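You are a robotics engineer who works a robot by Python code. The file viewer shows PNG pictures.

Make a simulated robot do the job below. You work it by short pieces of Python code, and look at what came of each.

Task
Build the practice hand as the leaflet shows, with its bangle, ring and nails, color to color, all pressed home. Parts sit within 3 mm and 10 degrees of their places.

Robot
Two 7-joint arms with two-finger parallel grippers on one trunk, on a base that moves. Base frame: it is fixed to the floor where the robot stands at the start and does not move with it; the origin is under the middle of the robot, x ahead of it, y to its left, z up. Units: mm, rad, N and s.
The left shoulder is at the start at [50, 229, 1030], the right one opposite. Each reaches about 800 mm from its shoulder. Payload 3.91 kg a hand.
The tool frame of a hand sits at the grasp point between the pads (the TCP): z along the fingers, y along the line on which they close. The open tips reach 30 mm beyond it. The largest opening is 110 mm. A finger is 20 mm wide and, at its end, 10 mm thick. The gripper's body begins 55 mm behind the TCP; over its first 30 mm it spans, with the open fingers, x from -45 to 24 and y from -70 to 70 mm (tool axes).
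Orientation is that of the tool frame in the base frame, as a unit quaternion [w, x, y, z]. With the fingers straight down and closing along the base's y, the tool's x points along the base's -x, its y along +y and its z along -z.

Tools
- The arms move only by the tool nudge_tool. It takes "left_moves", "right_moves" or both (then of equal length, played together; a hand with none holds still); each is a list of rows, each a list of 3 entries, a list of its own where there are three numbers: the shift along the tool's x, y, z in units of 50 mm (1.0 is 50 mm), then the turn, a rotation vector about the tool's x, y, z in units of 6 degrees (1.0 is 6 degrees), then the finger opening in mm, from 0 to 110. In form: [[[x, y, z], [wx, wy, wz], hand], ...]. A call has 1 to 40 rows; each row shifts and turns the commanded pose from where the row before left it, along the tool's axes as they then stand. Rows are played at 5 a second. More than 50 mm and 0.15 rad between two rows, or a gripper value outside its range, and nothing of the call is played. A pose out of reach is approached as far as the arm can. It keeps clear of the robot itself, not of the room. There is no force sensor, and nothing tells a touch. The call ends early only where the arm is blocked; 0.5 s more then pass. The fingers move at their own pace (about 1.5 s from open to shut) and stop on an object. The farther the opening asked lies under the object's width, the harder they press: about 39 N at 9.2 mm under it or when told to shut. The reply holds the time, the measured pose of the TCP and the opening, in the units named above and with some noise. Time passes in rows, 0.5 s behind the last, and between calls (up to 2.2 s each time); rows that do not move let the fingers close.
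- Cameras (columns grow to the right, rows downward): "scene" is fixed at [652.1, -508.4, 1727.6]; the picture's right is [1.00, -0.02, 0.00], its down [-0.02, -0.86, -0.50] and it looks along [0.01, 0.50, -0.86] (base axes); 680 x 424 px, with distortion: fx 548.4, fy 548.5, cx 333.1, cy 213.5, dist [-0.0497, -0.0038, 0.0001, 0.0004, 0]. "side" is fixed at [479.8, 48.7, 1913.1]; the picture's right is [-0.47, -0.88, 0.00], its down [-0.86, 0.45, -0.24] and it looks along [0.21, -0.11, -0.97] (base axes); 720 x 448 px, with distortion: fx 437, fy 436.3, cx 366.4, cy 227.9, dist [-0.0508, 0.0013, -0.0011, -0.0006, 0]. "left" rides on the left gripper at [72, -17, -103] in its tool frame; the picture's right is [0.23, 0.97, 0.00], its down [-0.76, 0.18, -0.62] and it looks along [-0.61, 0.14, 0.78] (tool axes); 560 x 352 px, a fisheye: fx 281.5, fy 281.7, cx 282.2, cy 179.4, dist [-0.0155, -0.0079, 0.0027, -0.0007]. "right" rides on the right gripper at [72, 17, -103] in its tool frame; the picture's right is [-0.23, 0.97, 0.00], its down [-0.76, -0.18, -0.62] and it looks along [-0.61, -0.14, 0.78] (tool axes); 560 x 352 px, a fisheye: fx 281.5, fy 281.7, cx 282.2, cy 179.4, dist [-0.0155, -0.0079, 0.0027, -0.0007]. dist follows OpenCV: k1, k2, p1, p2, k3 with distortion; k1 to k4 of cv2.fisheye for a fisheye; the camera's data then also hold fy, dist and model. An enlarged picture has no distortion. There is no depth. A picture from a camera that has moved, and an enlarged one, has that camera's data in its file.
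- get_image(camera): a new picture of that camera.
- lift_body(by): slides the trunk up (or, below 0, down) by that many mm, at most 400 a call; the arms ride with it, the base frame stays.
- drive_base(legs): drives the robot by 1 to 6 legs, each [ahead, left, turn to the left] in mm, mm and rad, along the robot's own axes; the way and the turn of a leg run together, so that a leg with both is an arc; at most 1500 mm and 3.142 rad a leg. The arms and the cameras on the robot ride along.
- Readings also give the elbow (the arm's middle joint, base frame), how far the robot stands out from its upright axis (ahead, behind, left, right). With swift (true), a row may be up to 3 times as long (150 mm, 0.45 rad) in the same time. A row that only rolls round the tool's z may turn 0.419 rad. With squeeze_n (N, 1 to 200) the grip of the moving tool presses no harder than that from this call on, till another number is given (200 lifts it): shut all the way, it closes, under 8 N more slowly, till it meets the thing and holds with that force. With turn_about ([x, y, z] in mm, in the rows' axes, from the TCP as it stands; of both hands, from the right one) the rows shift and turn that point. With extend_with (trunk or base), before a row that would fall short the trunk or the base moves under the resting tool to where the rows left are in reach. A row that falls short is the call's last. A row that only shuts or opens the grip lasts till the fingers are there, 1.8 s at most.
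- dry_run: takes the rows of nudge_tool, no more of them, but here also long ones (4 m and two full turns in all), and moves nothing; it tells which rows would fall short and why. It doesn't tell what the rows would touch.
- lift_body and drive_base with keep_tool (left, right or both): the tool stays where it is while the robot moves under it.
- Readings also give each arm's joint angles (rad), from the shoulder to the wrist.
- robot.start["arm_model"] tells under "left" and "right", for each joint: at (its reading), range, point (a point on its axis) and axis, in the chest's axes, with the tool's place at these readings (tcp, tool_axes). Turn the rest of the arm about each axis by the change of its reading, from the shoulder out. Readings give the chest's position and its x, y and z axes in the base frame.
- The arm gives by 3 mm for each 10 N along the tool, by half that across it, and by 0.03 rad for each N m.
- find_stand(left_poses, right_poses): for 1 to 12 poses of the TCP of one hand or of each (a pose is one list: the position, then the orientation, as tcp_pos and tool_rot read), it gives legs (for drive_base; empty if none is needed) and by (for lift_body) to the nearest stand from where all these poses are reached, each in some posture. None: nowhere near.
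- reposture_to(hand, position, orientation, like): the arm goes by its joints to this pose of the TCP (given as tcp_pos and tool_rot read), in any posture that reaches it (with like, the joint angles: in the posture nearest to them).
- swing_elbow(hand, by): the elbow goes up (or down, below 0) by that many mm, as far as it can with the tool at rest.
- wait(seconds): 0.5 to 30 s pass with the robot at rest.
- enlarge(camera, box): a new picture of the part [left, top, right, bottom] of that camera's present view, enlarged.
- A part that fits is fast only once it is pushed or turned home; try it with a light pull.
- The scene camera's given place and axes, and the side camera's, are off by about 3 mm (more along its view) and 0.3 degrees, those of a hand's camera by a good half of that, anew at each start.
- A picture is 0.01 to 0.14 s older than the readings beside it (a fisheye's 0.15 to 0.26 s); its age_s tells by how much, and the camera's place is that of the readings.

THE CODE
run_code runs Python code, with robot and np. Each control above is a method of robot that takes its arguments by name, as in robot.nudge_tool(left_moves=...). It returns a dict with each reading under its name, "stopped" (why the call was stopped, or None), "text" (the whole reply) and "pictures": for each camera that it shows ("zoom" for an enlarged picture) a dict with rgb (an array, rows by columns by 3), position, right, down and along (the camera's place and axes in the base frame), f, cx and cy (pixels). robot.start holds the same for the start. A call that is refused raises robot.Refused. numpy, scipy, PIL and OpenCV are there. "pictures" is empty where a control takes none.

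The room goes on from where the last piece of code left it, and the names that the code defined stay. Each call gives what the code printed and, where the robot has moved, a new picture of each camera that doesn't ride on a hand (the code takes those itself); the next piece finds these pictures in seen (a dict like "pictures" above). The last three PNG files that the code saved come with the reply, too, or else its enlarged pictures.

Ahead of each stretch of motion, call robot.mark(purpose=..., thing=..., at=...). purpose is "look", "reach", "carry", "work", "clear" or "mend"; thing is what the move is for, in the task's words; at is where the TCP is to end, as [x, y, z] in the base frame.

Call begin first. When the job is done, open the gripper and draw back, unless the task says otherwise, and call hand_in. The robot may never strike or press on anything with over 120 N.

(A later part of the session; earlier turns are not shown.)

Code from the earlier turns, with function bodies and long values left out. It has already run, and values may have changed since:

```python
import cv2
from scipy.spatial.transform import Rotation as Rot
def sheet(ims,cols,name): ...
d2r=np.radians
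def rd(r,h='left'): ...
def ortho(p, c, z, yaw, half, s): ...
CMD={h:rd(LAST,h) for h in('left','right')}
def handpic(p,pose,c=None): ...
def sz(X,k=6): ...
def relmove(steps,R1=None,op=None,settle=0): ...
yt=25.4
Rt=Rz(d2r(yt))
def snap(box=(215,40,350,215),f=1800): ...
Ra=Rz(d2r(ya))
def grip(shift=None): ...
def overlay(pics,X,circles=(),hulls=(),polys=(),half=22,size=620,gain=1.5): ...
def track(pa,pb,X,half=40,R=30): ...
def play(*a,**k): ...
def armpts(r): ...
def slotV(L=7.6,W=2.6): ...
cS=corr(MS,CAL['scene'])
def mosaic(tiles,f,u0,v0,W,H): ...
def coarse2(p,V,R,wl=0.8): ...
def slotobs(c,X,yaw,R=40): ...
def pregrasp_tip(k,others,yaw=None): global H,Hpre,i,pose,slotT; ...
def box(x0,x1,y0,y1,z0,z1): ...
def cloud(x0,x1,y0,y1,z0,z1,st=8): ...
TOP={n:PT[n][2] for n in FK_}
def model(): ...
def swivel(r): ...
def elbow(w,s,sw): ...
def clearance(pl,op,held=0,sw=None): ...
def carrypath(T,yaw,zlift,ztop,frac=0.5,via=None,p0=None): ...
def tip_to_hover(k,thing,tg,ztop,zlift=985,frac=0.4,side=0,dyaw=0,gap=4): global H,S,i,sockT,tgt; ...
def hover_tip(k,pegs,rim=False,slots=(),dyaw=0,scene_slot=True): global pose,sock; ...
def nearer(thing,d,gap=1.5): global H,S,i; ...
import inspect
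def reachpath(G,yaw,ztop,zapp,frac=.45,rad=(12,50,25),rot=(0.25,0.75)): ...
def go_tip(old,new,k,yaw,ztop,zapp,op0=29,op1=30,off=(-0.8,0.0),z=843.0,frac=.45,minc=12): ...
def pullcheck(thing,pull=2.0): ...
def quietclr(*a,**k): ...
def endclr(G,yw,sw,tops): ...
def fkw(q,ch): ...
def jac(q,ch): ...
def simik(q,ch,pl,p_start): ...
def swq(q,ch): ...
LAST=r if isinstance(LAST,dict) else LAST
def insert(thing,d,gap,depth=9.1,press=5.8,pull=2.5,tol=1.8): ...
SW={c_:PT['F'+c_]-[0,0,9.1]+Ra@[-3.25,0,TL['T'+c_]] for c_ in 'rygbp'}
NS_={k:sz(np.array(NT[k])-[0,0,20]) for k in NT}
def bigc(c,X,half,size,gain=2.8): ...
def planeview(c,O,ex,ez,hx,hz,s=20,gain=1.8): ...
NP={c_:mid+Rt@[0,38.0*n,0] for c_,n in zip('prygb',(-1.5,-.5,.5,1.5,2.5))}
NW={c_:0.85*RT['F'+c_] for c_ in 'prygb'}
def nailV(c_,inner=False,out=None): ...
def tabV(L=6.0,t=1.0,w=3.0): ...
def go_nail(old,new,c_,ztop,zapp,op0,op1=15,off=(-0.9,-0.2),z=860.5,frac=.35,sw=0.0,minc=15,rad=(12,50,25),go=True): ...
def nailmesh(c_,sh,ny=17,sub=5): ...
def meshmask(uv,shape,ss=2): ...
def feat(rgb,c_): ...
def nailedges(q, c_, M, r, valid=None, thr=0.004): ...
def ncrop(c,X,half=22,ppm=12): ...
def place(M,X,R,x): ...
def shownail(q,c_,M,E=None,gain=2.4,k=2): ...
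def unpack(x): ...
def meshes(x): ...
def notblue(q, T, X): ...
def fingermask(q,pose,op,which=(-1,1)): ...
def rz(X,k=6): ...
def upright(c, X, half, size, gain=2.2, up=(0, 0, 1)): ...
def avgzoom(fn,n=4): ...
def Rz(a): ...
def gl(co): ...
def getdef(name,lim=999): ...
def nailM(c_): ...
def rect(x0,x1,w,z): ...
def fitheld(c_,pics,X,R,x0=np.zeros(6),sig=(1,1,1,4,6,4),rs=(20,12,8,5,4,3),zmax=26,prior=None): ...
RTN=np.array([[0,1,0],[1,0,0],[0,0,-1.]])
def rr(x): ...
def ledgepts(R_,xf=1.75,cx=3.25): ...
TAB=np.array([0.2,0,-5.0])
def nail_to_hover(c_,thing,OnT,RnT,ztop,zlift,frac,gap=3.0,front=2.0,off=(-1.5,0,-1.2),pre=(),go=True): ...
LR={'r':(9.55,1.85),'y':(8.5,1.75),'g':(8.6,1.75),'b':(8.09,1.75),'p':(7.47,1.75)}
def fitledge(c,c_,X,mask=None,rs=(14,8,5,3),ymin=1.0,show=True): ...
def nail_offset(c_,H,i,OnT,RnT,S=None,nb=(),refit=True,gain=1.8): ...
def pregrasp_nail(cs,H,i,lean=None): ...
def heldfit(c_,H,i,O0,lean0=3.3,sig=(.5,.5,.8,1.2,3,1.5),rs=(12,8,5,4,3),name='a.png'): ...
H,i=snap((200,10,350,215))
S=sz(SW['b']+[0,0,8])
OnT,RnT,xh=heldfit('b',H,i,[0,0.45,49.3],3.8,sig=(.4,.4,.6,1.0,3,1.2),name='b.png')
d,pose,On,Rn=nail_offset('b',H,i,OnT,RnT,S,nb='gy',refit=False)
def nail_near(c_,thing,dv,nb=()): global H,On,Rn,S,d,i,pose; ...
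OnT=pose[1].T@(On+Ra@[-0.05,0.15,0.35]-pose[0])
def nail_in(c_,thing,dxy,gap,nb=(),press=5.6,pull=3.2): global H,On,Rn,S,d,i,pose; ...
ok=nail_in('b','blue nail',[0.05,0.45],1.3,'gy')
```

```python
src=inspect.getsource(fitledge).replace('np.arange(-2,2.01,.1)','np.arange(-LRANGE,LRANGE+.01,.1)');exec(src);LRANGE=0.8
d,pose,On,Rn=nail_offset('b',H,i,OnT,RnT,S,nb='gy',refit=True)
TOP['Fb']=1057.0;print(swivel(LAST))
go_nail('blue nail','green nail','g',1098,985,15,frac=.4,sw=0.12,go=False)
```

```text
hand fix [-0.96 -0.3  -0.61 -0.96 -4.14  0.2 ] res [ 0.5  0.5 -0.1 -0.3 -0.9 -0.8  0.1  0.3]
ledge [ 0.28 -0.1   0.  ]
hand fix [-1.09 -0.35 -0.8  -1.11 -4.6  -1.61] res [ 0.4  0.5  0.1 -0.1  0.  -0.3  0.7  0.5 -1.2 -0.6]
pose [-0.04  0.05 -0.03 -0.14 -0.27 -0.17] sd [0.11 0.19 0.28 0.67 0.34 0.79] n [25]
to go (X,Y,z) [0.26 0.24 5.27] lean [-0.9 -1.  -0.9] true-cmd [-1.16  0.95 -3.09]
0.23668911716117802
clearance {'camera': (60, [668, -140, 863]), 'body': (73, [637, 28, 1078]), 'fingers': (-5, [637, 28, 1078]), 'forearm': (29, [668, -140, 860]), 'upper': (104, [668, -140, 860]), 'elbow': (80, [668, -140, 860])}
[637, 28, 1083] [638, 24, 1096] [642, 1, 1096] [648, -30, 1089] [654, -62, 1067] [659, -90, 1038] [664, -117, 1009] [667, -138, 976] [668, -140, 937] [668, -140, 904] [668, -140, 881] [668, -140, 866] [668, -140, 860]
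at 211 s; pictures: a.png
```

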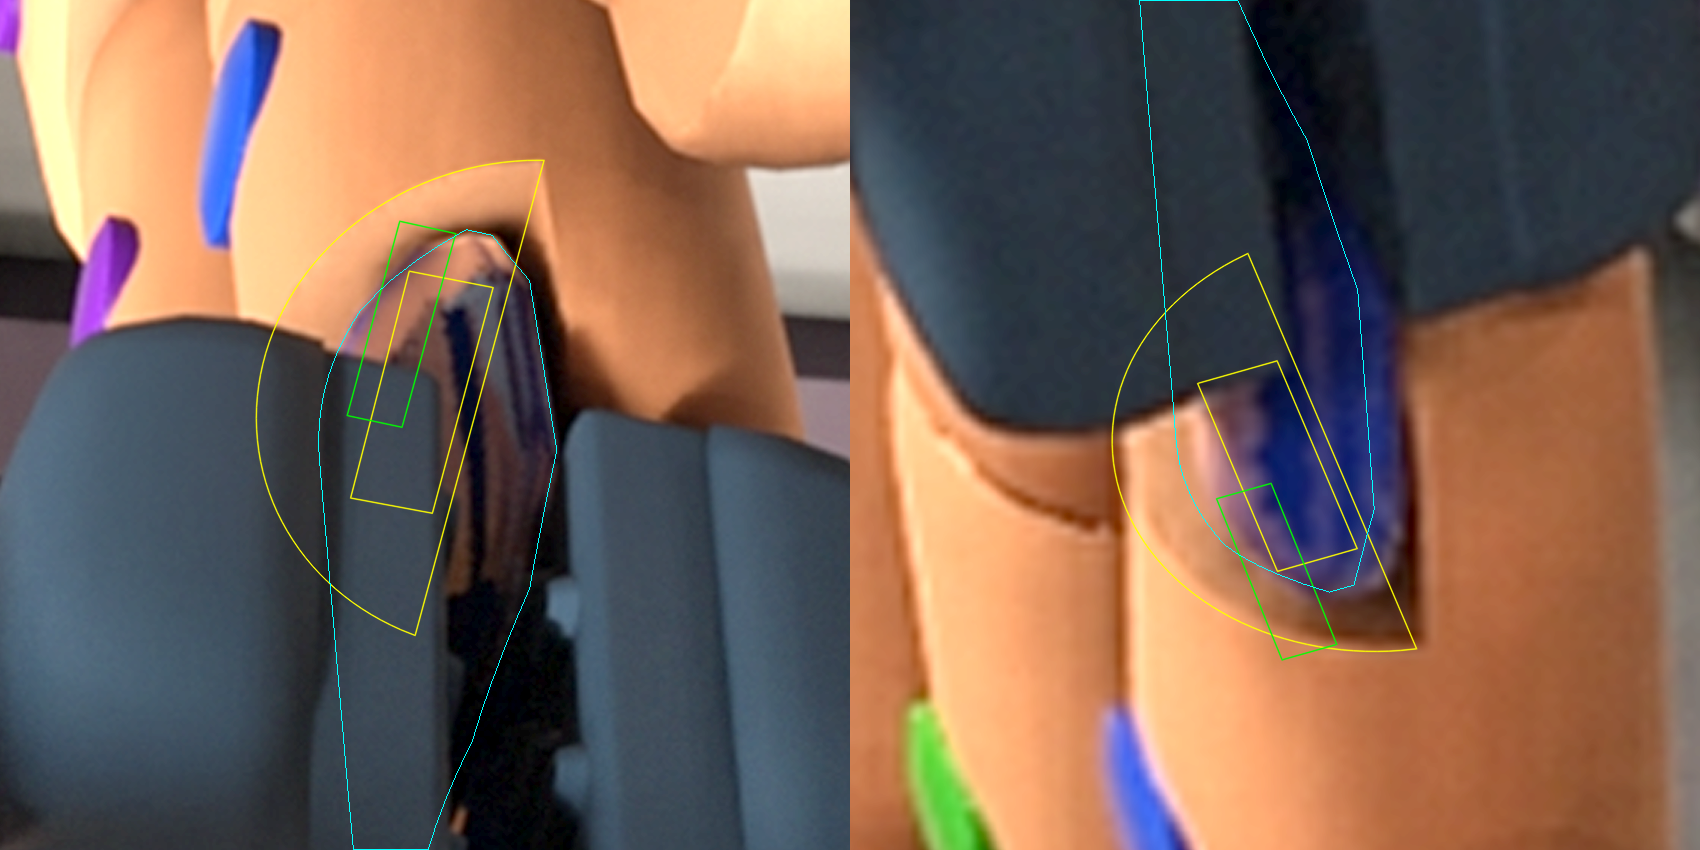

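```python
offN=np.array([-0.9,-0.25])-0.55*Rt[:2,0]
r=go_nail('blue nail','green nail','g',1100,985,15,frac=.4,sw=0.12,off=offN,z=860.8);print(swivel(r))
H,i=snap((215,40,350,225));pose,nT,g=pregrasp_nail('g',H,i)
```

```text
clearance {'camera': (59, [668, -140, 905]), 'body': (73, [637, 28, 1078]), 'fingers': (-5, [637, 28, 1078]), 'forearm': (30, [668, -140, 861]), 'upper': (104, [668, -140, 861]), 'elbow': (81, [668, -140, 861])}
[637, 28, 1083] [638, 25, 1097] [642, 2, 1098] [648, -29, 1091] [654, -62, 1069] [659, -89, 1040] [664, -116, 1011] [668, -138, 978] [668, -140, 938] [668, -140, 905] [668, -140, 881] [668, -140, 866] [668, -140, 861]
t 215.2 cmd [ 668.34 -139.9   860.8 ] meas-cmd [-1.04  1.2  -2.  ] rot [-1.7  1.1  0.3] open 15.1 stop None
0.23346375925441087
stop 68 true-cmd [-0.72  1.22 -1.8 ] yaw 25.41 tilt [-1.2 -0.4]
fix [ 0.23 -0.84  0.06 -0.2  -0.03  0.19 -2.79] foot in tool [-0.4  -1.57 49.06] grip point [-0.4  -1.67 29.06] lean -0.2 true-cmd [-0.49  0.38 -1.74]
at 215 s; pictures: scene, side, a.png
```

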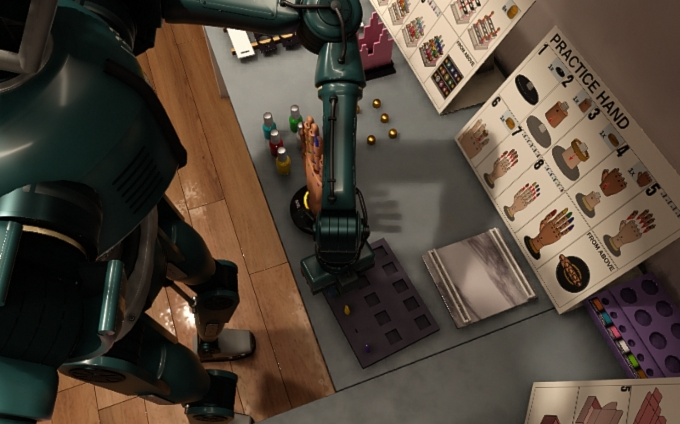

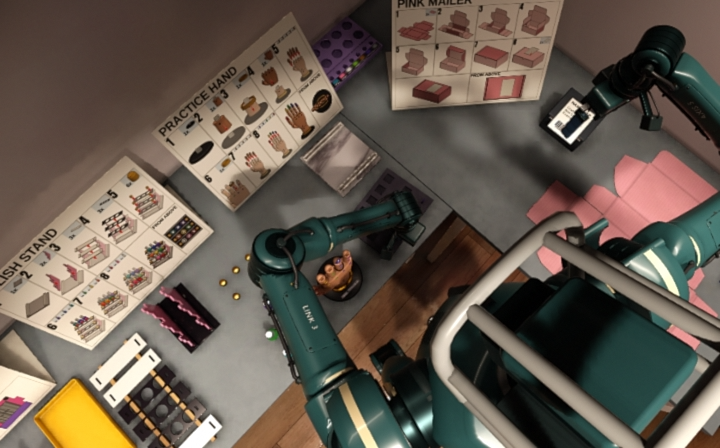

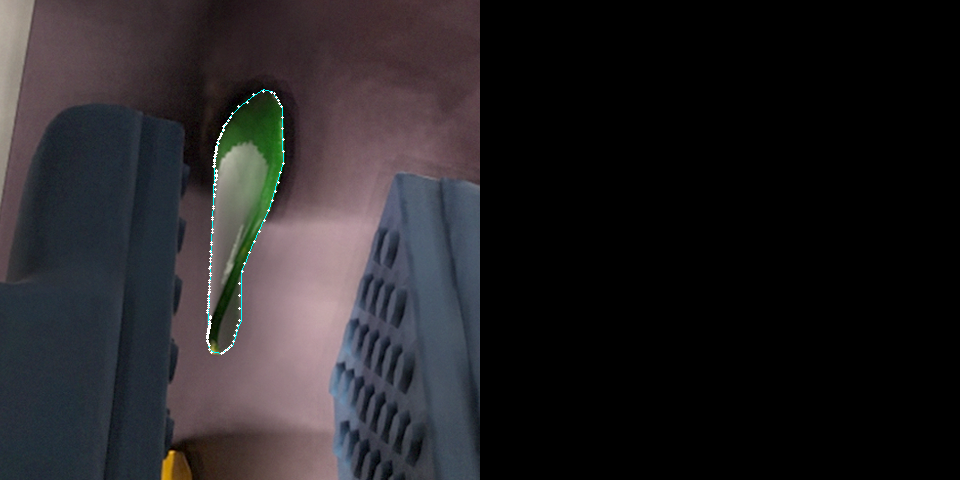

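```python
shf=pose[1]@[0,-0.7,0];robot.mark(purpose='reach',thing='green nail',at=list(map(float,CMD['left'][0]+shf)))
z0=rd(LAST)[0][2];r=grip(shf);dz=rd(r)[0][2]-z0;print('rose',dz)
H,i=snap((215,40,350,225));OnT,RnT,xh=heldfit('g',H,i,[-0.4,0.35,nT[2]+dz])
```

```text
t 216.3 cmd [ 667.71 -140.2   860.8 ] meas-cmd [-0.11 -0.7  -0.2 ] rot [-1.7  1.1  0.3] open 1.8 stop None
rose 1.8000000000000682
stop 69 true-cmd [-0.73 -0.7   0.01] yaw 25.44 tilt [-1.  -1.3]
pose [ 0.32  0.66 -0.27  0.37  3.29 -0.23] sd [0.19 0.49 0.95 1.06 0.36 1.17] n [32]
foot in tool [ 0.39 -0.48 51.1 ]
at 216 s; pictures: scene, side, a.png
```

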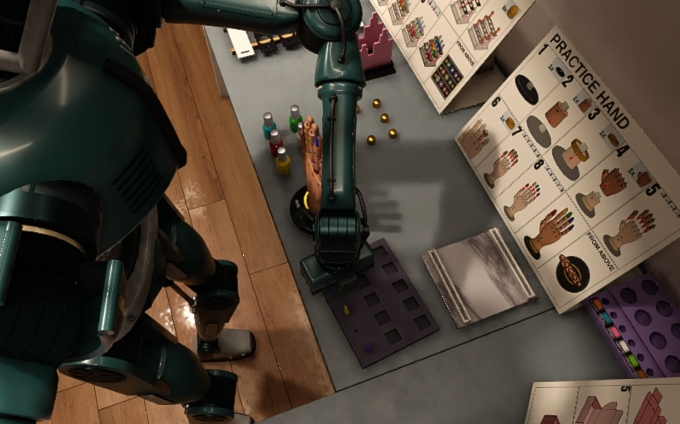

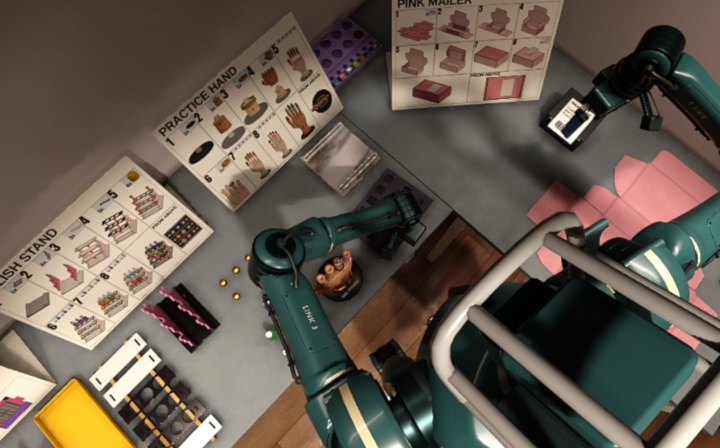

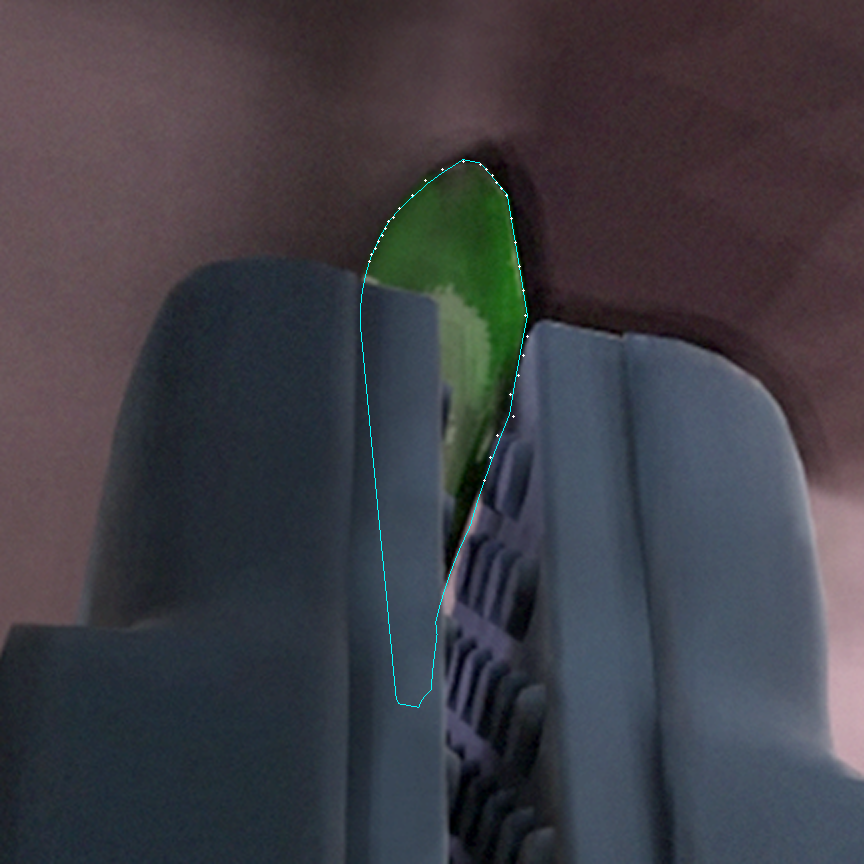

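```python
LRANGE=1.2
OnT=np.array([0.3,-0.7,51.1]);RnT=RTN@Rot.from_rotvec(np.radians([0,3.2,0])).as_matrix()
r=nail_to_hover('g','green nail',OnT,RnT,1124,1000,0.6,gap=3.2,front=1.6,off=(-1.5,0.7,-0.9))
H,i=snap((200,10,350,215));S=sz(SW['g']+[0,0,8])
OnT,RnT,xh=heldfit('g',H,i,[0.3,0.45,51.1],3.2,sig=(.4,.4,.6,1.0,3,1.2),name='b.png')
d,pose,On,Rn=nail_offset('g',H,i,OnT,RnT,S,nb='y',refit=False)
```

```text
[668, -140, 866] [668, -140, 879] [668, -140, 900] [668, -140, 929] [668, -140, 966] [666, -132, 1004] [661, -108, 1035] [656, -82, 1064] [650, -55, 1093] [644, -23, 1116] [637, 11, 1124] [631, 40, 1124] [629, 49, 1108] [629, 49, 1095] [629, 49, 1090]
clearance {'camera': (60, [668, -140, 907]), 'body': (89, [668, -140, 929]), 'fingers': (34, [637, 11, 1124]), 'forearm': (42, [668, -140, 862]), 'upper': (120, [668, -140, 862]), 'elbow': (96, [668, -140, 862]), 'held': (13, [637, 11, 1124])}
t 220.2 cmd [ 629.02   49.23 1090.14] meas-cmd [-1.52 -0.03 -0.44] rot [-1.2  4.1  7.6] open 1.7 stop None
stop 70 true-cmd [-1.64  0.06 -0.73] yaw 18.59 tilt [50.  17.3]
pose [ 0.03  0.3  -0.22  0.12  4.27  0.05] sd [0.15 0.35 0.69 0.84 0.33 0.97] n [32]
foot in tool [ 0.64 -1.01 51.27]
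hand fix [ 0.2   0.82 -0.22 -0.94 -1.91  0.12] res [ 0.3  0.5 -0.2 -0.2  0.1 -0.5]
ledge [ 0.   -0.01  0.  ]
hand fix [ 0.2   0.82 -0.23 -0.95 -1.91  0.12] res [ 0.3  0.5 -0.2 -0.2  0.1 -0.5  0.  -0. ]
to go (X,Y,z) [ 1.96 -0.46 -2.95] lean [0.1 1.1 0.4] true-cmd [-1.09  1.28 -0.96]
at 220 s; pictures: scene, side, b.png, a.png
```

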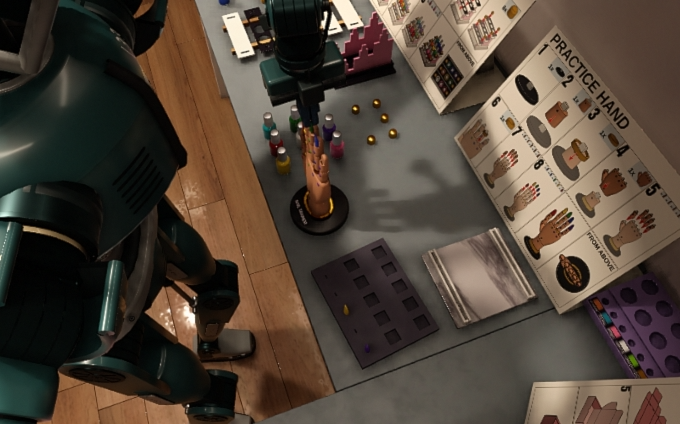

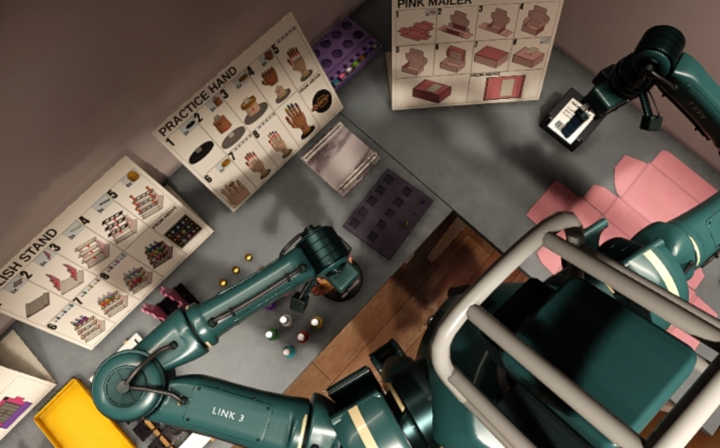

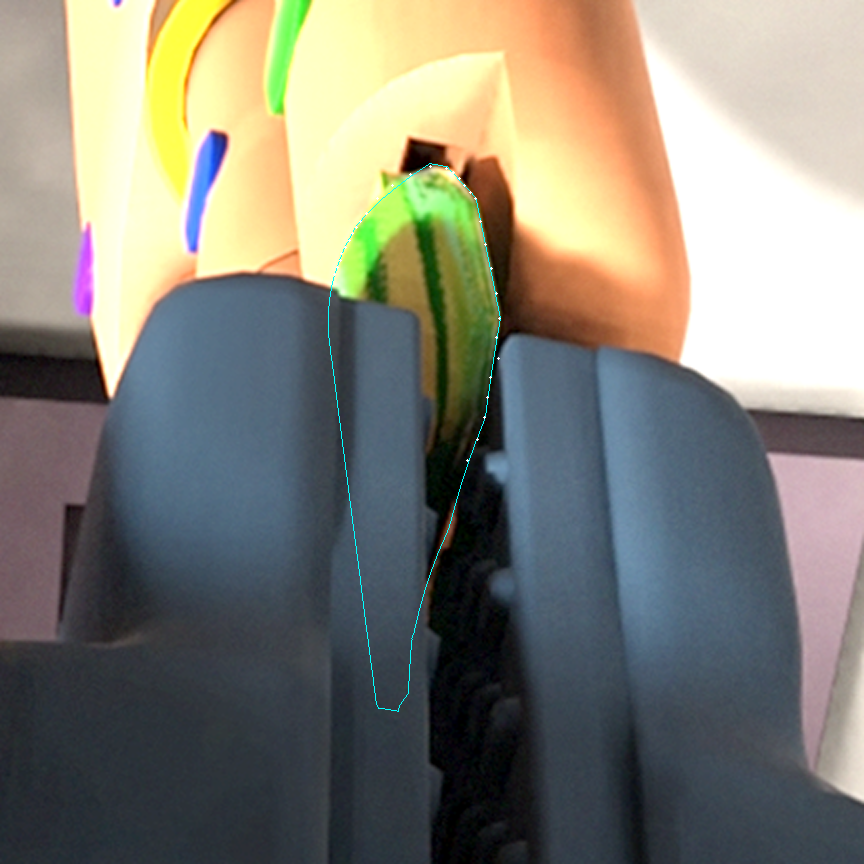

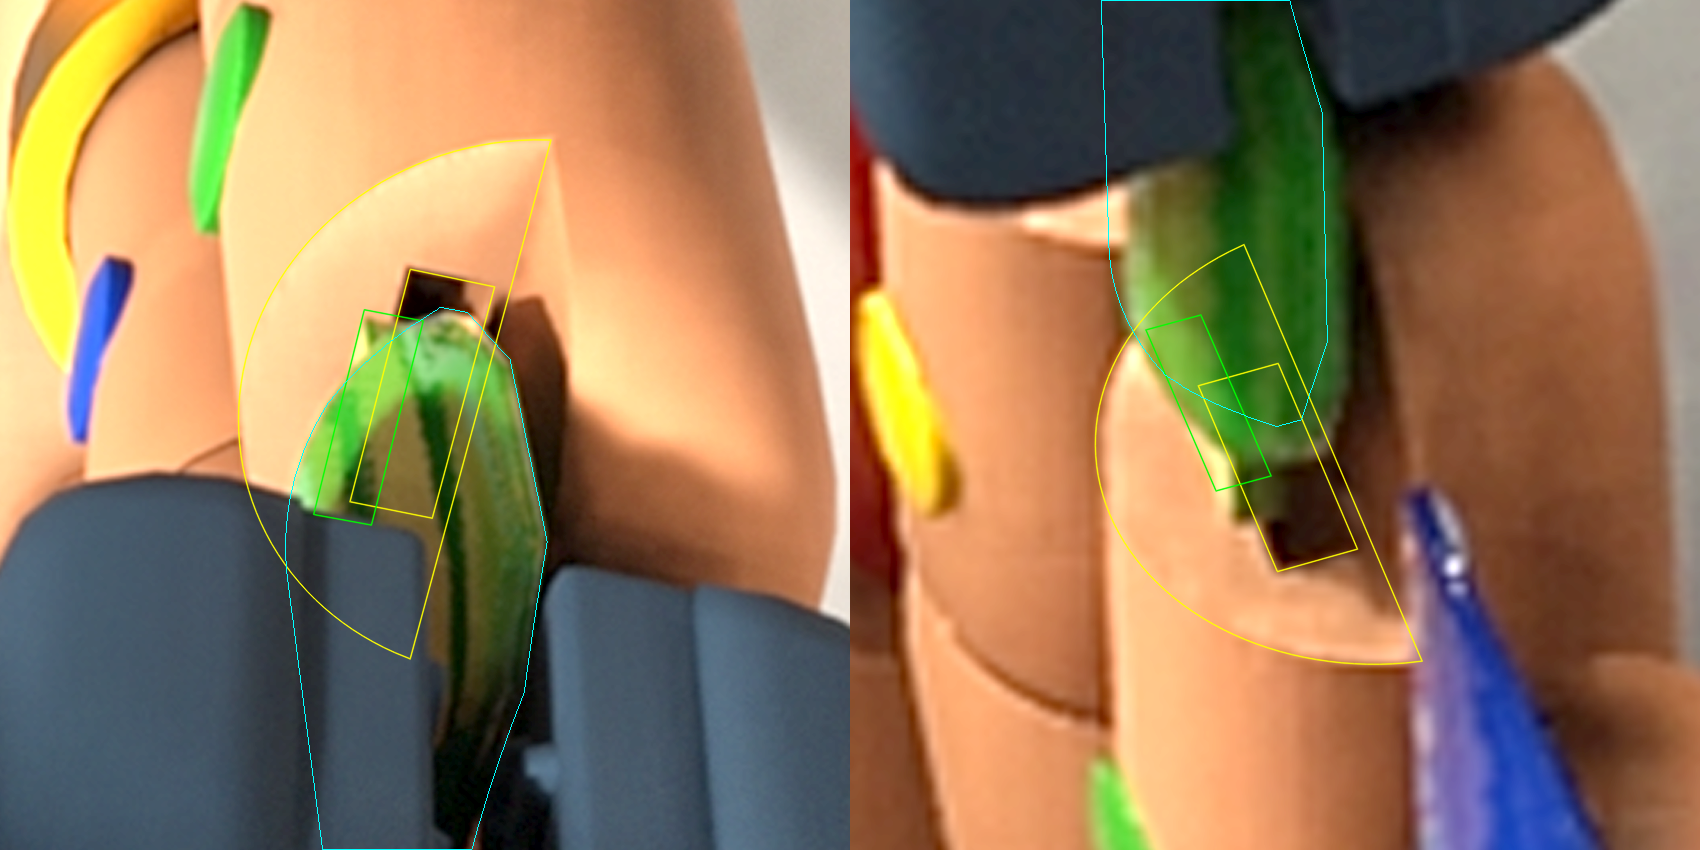

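```python
def nail_near(c_,thing,dv,nb=(),lean=0):
    global H,i,S,d,pose,On,Rn
    p0,R0=CMD['left'];tip=R0@(OnT+RnT@TAB);st=Ra@np.array(dv,float);pl=[]
    for f_ in(np.array([.6,.6,.45]),np.array([1,1,.85]),np.ones(3)):
        Q_=Rot.from_rotvec(Ra[:,1]*d2r(lean*f_[0])).as_matrix();pl.append((p0+tip+st*f_-Q_@tip,Q_@R0))
    robot.mark(purpose='carry',thing=thing,at=list(map(float,pl[-1][0])));play(pl+[pl[-1]]*2,0)
    H,i=snap((200,10,350,215));S=sz(SW[c_]+[0,0,8]);d,pose,On,Rn=nail_offset(c_,H,i,OnT,RnT,S,nb=nb,refit=False)
OnT=pose[1].T@(On+Ra@[0.15,-0.65,-0.88]-pose[0])
nail_near('g','green nail',[1.65,0.25,-0.7],'y',lean=-1.0)
```

```text
t 221.3 cmd [ 629.56   49.67 1089.4 ] meas-cmd [ 1.04 -0.57 -1.2 ] rot [1.8 4.8 0.5] open 1.7 stop None
stop 71 true-cmd [-0.09 -0.4  -1.2 ] yaw 18.20 tilt [64.5 25.2]
hand fix [-0.98  0.51 -0.37 -0.8  -1.26  0.58] res [ 0.3  0.3 -0.2 -0.1 -0.4 -0.6]
ledge [-0.03  0.11  0.  ]
hand fix [-0.98  0.48 -0.22 -0.6  -1.23  0.65] res [ 0.3  0.4 -0.2 -0.1 -0.4 -1.   0.   0.4]
to go (X,Y,z) [ 0.15  0.64 -0.91] lean [0.3 0.2 0.1] true-cmd [-0.99  0.41 -1.42]
at 221 s; pictures: scene, side, a.png
```

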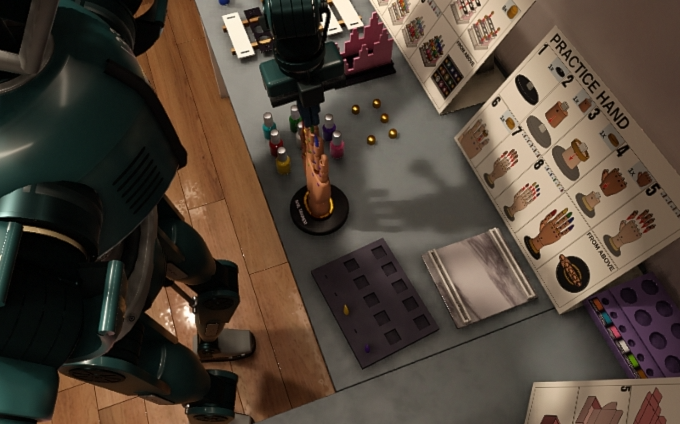

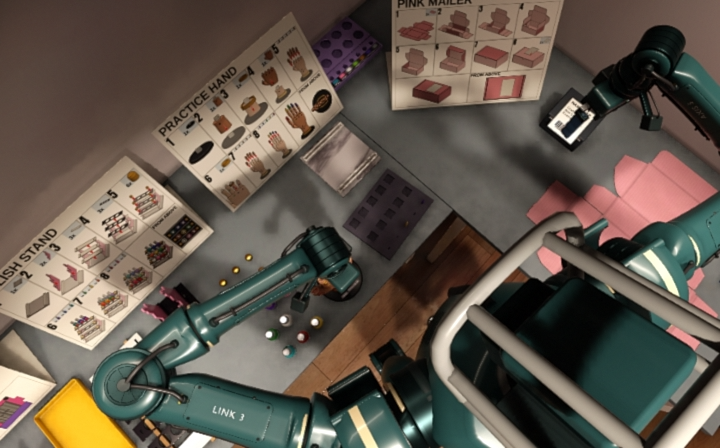

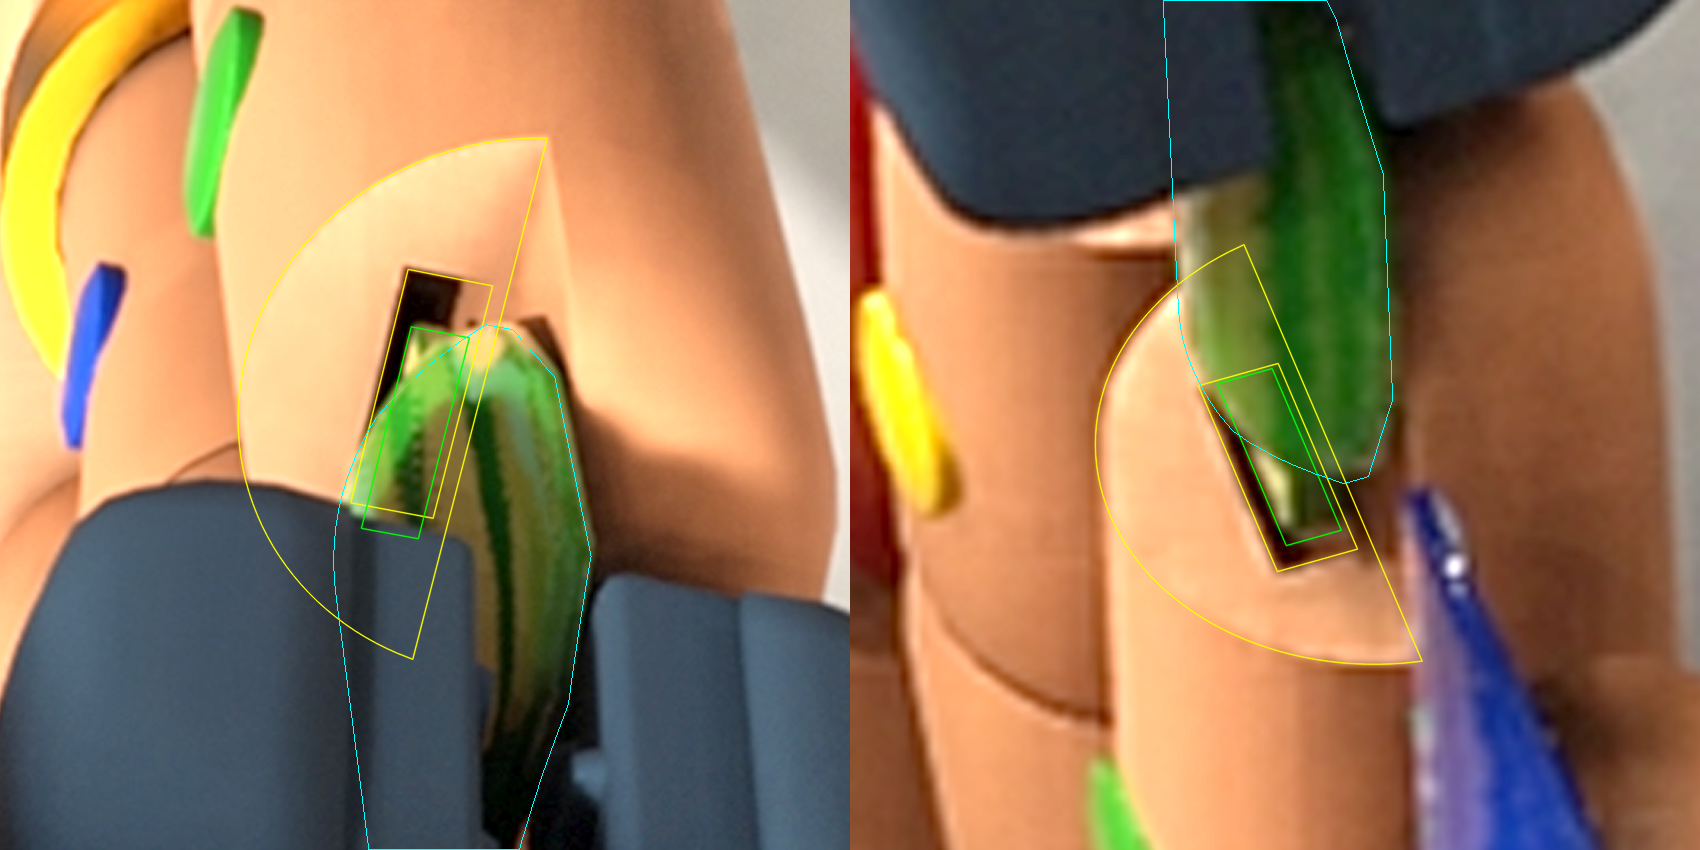

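```python
LRANGE=0.8
OnT=pose[1].T@(On+Ra@[0,0.18,0.4]-pose[0])
ok=nail_in('g','green nail',[0.12,0.6],1.3,'y');print(ok)
```

```text
t 222.2 cmd [ 629.49   50.28 1084.5 ] meas-cmd [-2.19 -0.08  0.3 ] rot [1.8 4.8 0.5] open 1.7 stop None
down 3.4
stop 72 true-cmd [-1.5  -0.03  0.02] yaw 18.23 tilt [65.3 24.8]
hand fix [ 0.43  0.03  0.07 -0.63 -0.55 -0.2 ] res [ 0.2  0.  -0.2  0.1  0.2 -0. ]
ledge [-0.13  0.27  0.  ]
hand fix [ 0.47 -0.01  0.43 -0.2  -0.32  0.17] res [ 0.2  0.1 -0.2 -0.  -0.2 -1.1  0.2  0.9]
to go (X,Y,z) [0.01 0.03 1.72] lean [0.3 0.3 0.1] true-cmd [-0.99  0.28  0.46]
t 223.3 cmd [ 629.49   50.28 1076.22] meas-cmd [-1.59 -2.28  4.68] rot [ 3.1 -3.6  2. ] open 1.7 stop None
stop 73 true-cmd [-1.06 -1.43  5.44] yaw 18.28 tilt [73.5 26.1]
hand fix [-0.58  1.25 -0.35 -1.49  0.28  0.13] res [ 0.2  0.4 -0.4 -0.2  0.2 -0.7]
ledge [0. 0. 0.]
hand fix [-0.58  1.25 -0.35 -1.49  0.28  0.13] res [ 0.2  0.4 -0.4 -0.2  0.2 -0.7  0.  -0. ]
pose [0.27 0.03 0.03 0.62 0.97 0.1 ] sd [0.13 0.23 0.29 0.96 0.33 0.73] n [32]
to go (X,Y,z) [ 0.4  -0.28  5.32] lean [0.8 0.8 0.2] true-cmd [-1.6   0.34  5.09]
t 224.2 cmd [ 629.49   50.28 1084.1 ] meas-cmd [-1.69  0.02 -3.  ] rot [ 2.3  2.  -0.7] open 1.7 stop None
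pulled: gave 0.20
stop 74 true-cmd [-1.5  -1.12 -2.42] yaw 18.18 tilt [67.1 24.7]
tip corner moved px (array([-0.477, -2.139]), np.float32(0.9825714)) nail moved px (array([-0.392, -1.358]), np.float32(0.983706))
True
at 224 s; pictures: scene, side, a.png, b.png
```

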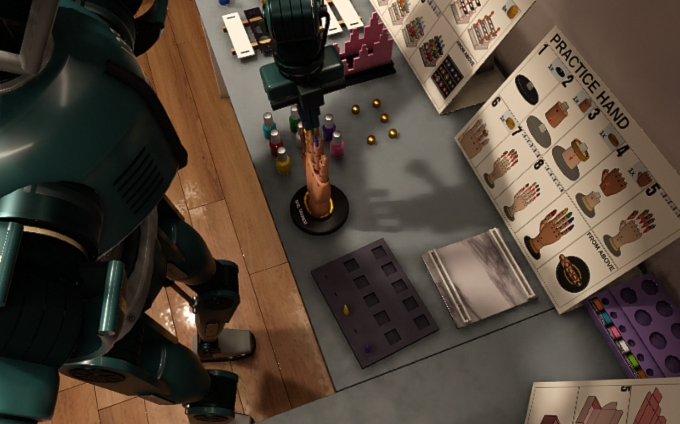

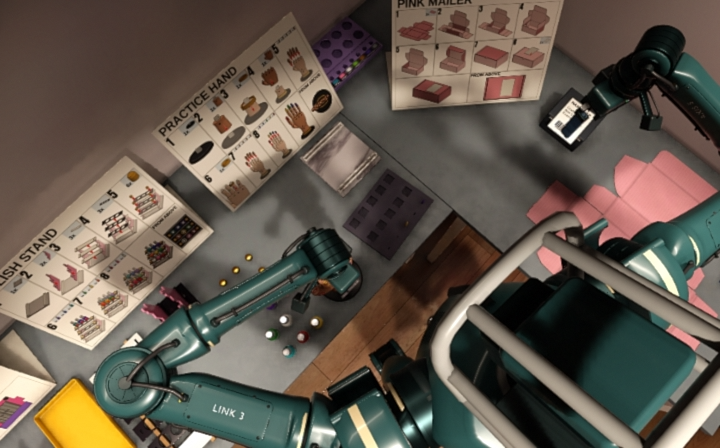

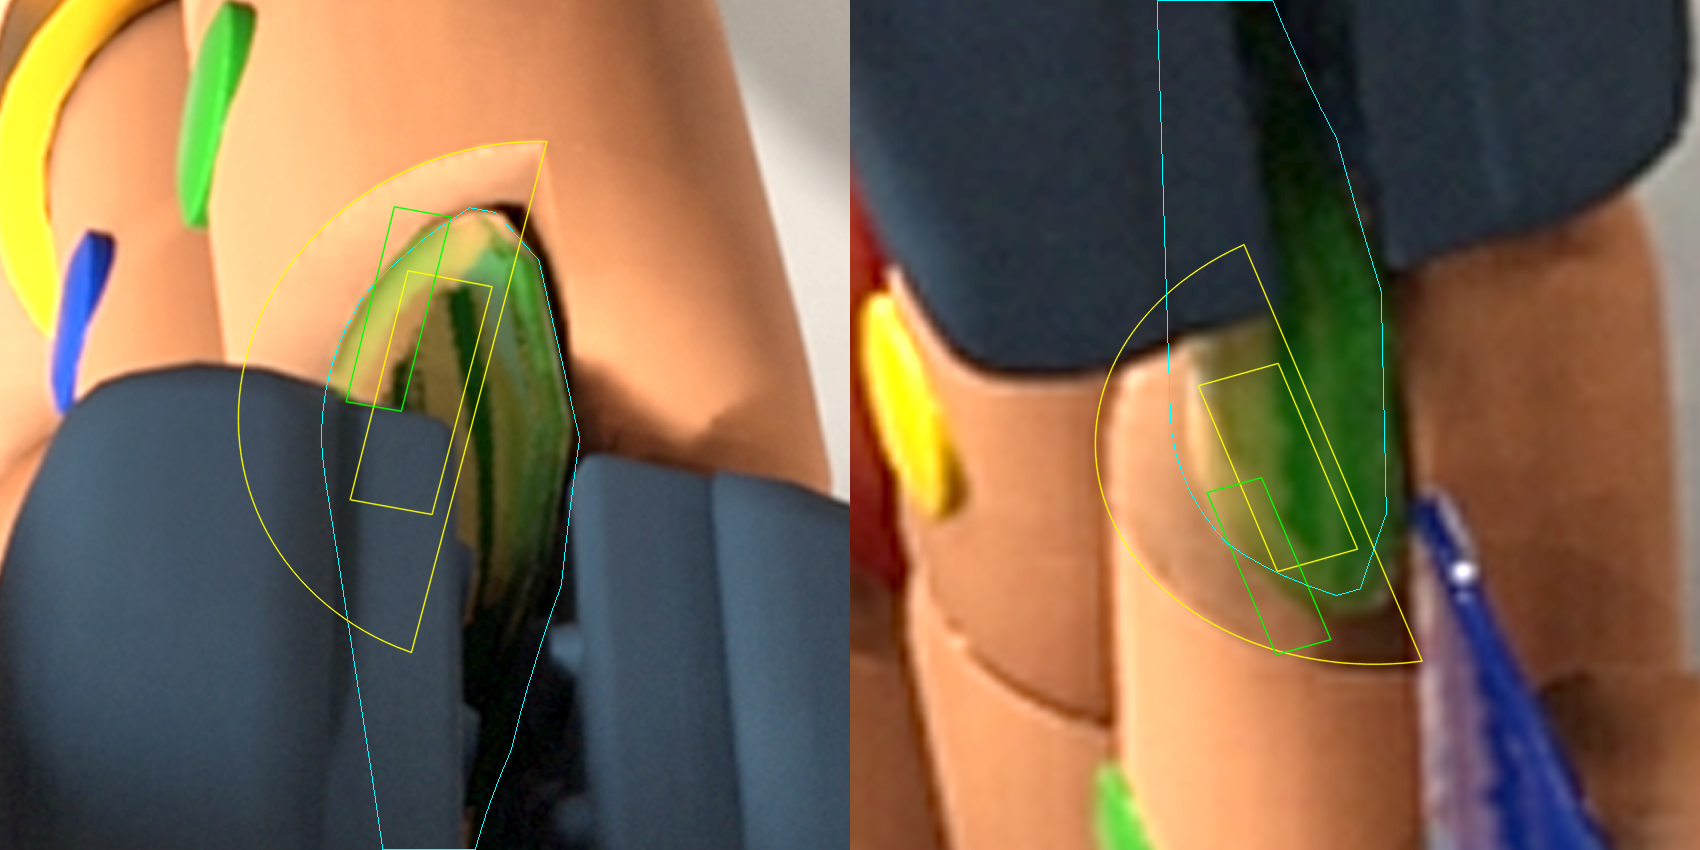

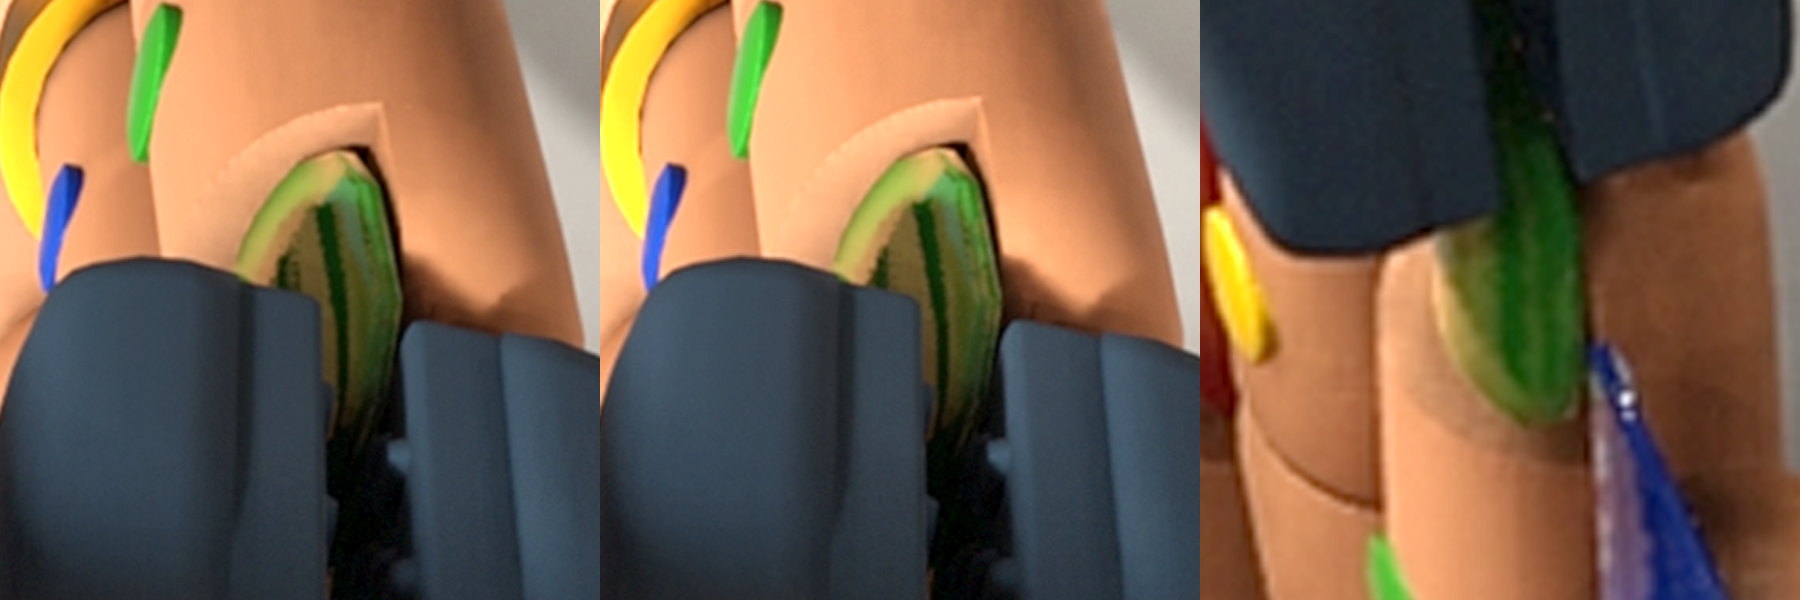

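```python
TOP['Fg']=1062.0
ims=[];NSn={}
for c_ in 'yp':
    Sx=sz(NP[c_]+[0,0,15]);NSn[c_]=Sx
    for p_ in(NS_['N'+c_],Sx): ims.append(shownail(ncrop(p_,NP[c_]+[0,0,15],20),c_,place(nailM(c_),NP[c_],Rt,np.array([0,0,0,0,2.6,0])),k=1))
sheet(ims,4,'a.png')
ims=[]
for nm,X in(('front-far',NP['b']+Rt@[-17,22,0]),('front-near',NP['p']+Rt@[-17,-22,0]),('back-near',NP['p']+Rt@[120,-22,0])):
    Sx=sz(X);a_=ortho(cS,X,810,yt,(20,20),10);b_=ortho(Sx,X,810,yt,(20,20),10)
    ga,gb=[cv2.GaussianBlur(v.mean(2).astype(np.float32),(0,0),2) for v in(a_,b_)];gb*=ga.mean()/gb.mean();ims.append(np.clip(np.dstack([ga,gb,gb])*2,0,255).astype(np.uint8))
sheet(ims,3,'b.png')
```

```text
at 224 s; pictures: a.png, b.png
```

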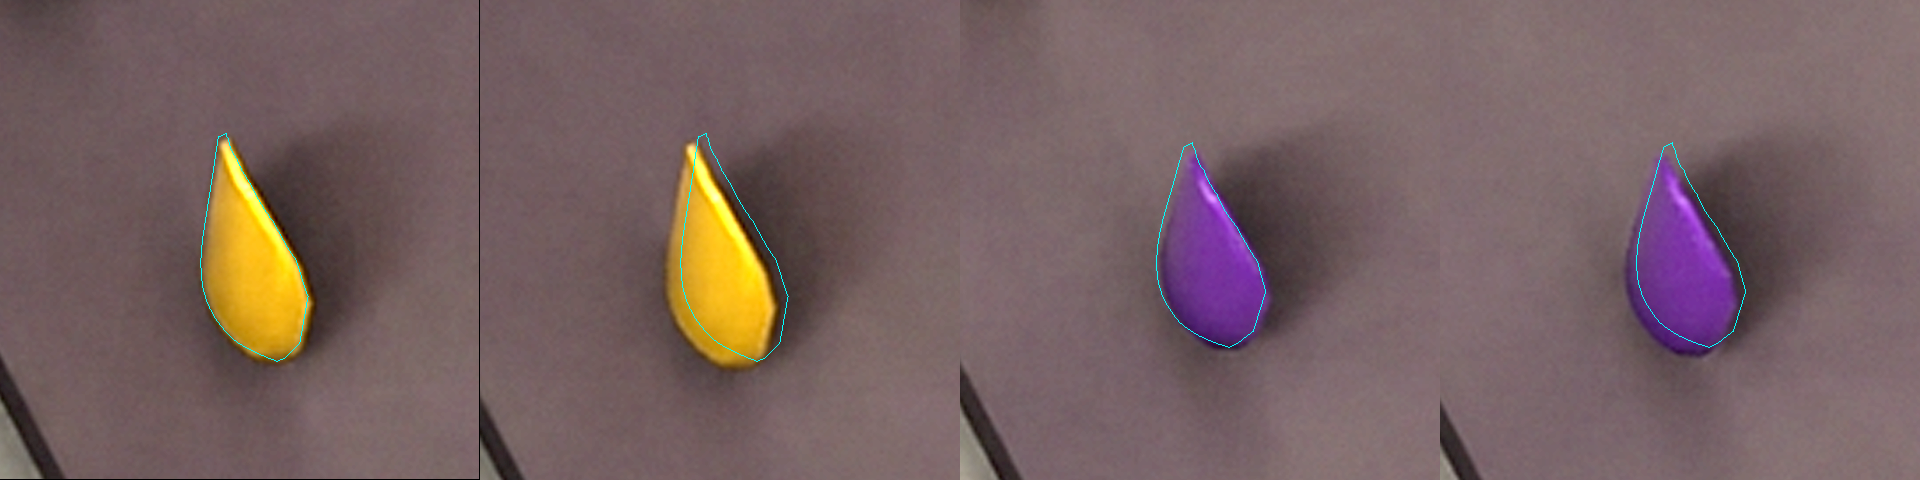

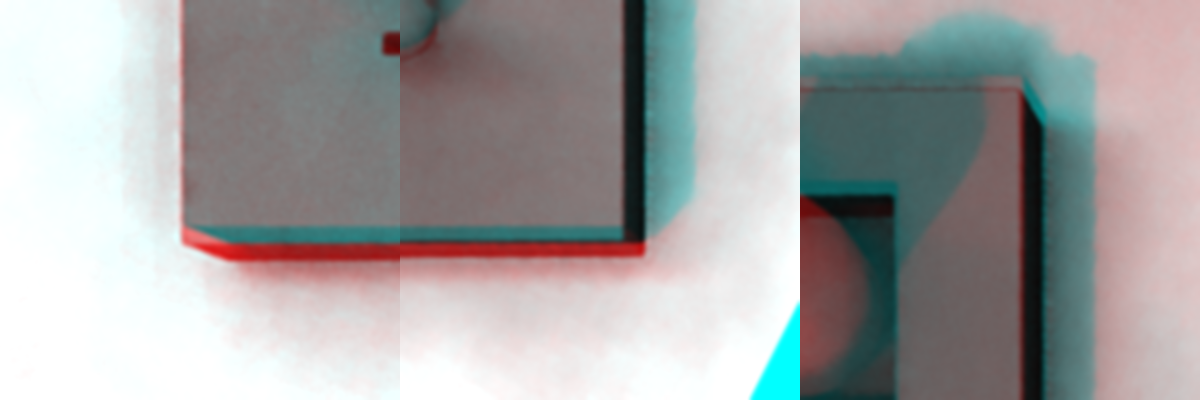

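```python
NP['y']=NP['y']+Rt@[-1.45,0,0];NP['p']=NP['p']+Rt@[-1.3,0,0]
offN=np.array([-0.7,0.0])-0.5*Rt[:2,0]
r=go_nail('green nail','yellow nail','y',1106,960,15,frac=.38,sw=0.12,off=offN,z=860.2);print(swivel(r))
H,i=snap((215,40,350,225));pose,nT,g=pregrasp_nail('y',H,i)
```

```text
clearance {'camera': (86, [668, -111, 1024]), 'body': (75, [629, 50, 1086]), 'fingers': (-4, [629, 50, 1087]), 'forearm': (44, [683, -175, 860]), 'upper': (76, [683, -175, 860]), 'elbow': (52, [683, -175, 860])}
[629, 50, 1090] [630, 47, 1103] [636, 23, 1104] [644, -9, 1100] [652, -45, 1084] [659, -75, 1059] [666, -104, 1031] [673, -132, 1003] [680, -160, 975] [683, -175, 938] [683, -175, 905] [683, -175, 881] [683, -175, 866] [683, -175, 860]
t 228.5 cmd [ 683.08 -175.12  860.2 ] meas-cmd [ 0.22 -1.08 -0.3 ] rot [ 7.2  0.2 -1.4] open 14.9 stop None
0.20064478861471177
stop 75 true-cmd [-0.17 -0.37 -0.46] yaw 25.41 tilt [-0.4  5.1]
fix [-0.5  -1.01  0.07  0.02  0.11  0.06  0.77] foot in tool [ 1.02 -0.21 49.82] grip point [ 1.11  1.   29.82] lean 3.4 true-cmd [-0.67 -1.38 -0.38]
at 229 s; pictures: scene, side, a.png
```

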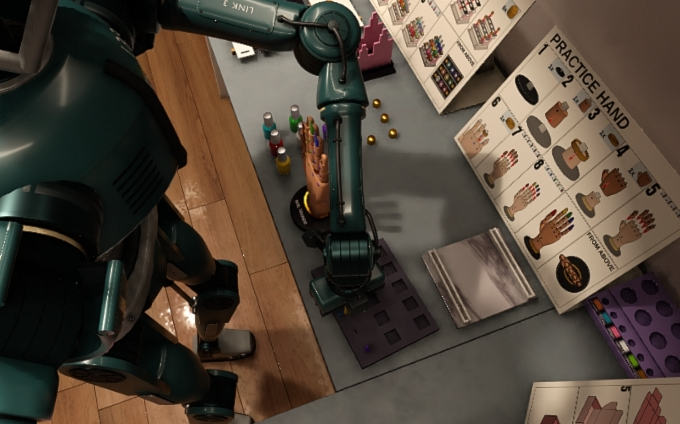

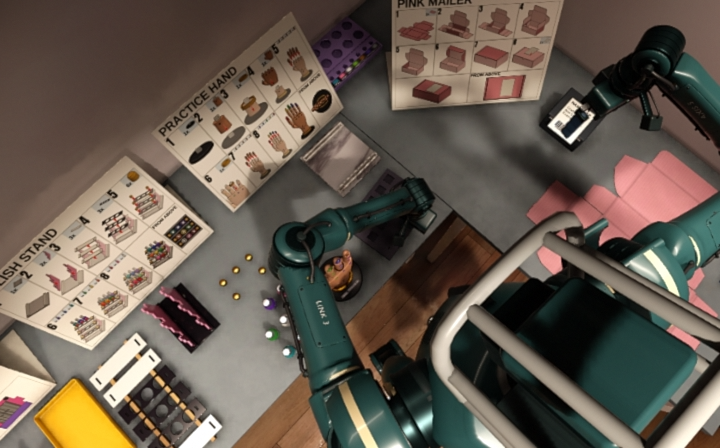

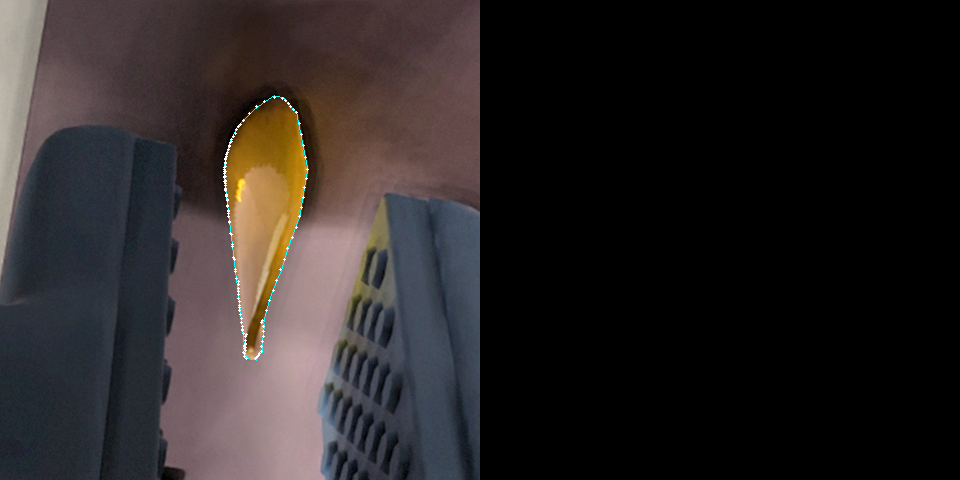

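```python
shf=pose[1]@[0.7,0.5,1.2];robot.mark(purpose='reach',thing='yellow nail',at=list(map(float,CMD['left'][0]+shf)))
z0=rd(LAST)[0][2];r=grip(shf);dz=rd(r)[0][2]-z0;print('rose',dz)
H,i=snap((215,40,350,225));OnT,RnT,xh=heldfit('y',H,i,[0.3,0.4,nT[2]+dz])
```

```text
t 229.6 cmd [ 683.24 -174.27  859.  ] meas-cmd [-1.64 -1.53  0.5 ] rot [7.2 0.2 0.3] open 2.2 stop None
rose -0.39999999999997726
stop 76 true-cmd [-1.7  -1.25  0.83] yaw 25.44 tilt [0.4 5.1]
pose [ 0.47 -0.01  0.13  0.29  5.15 -0.19] sd [0.18 0.34 0.7  0.95 0.35 1.26] n [29]
foot in tool [ 0.39 -0.93 49.21]
at 230 s; pictures: scene, side, a.png
```

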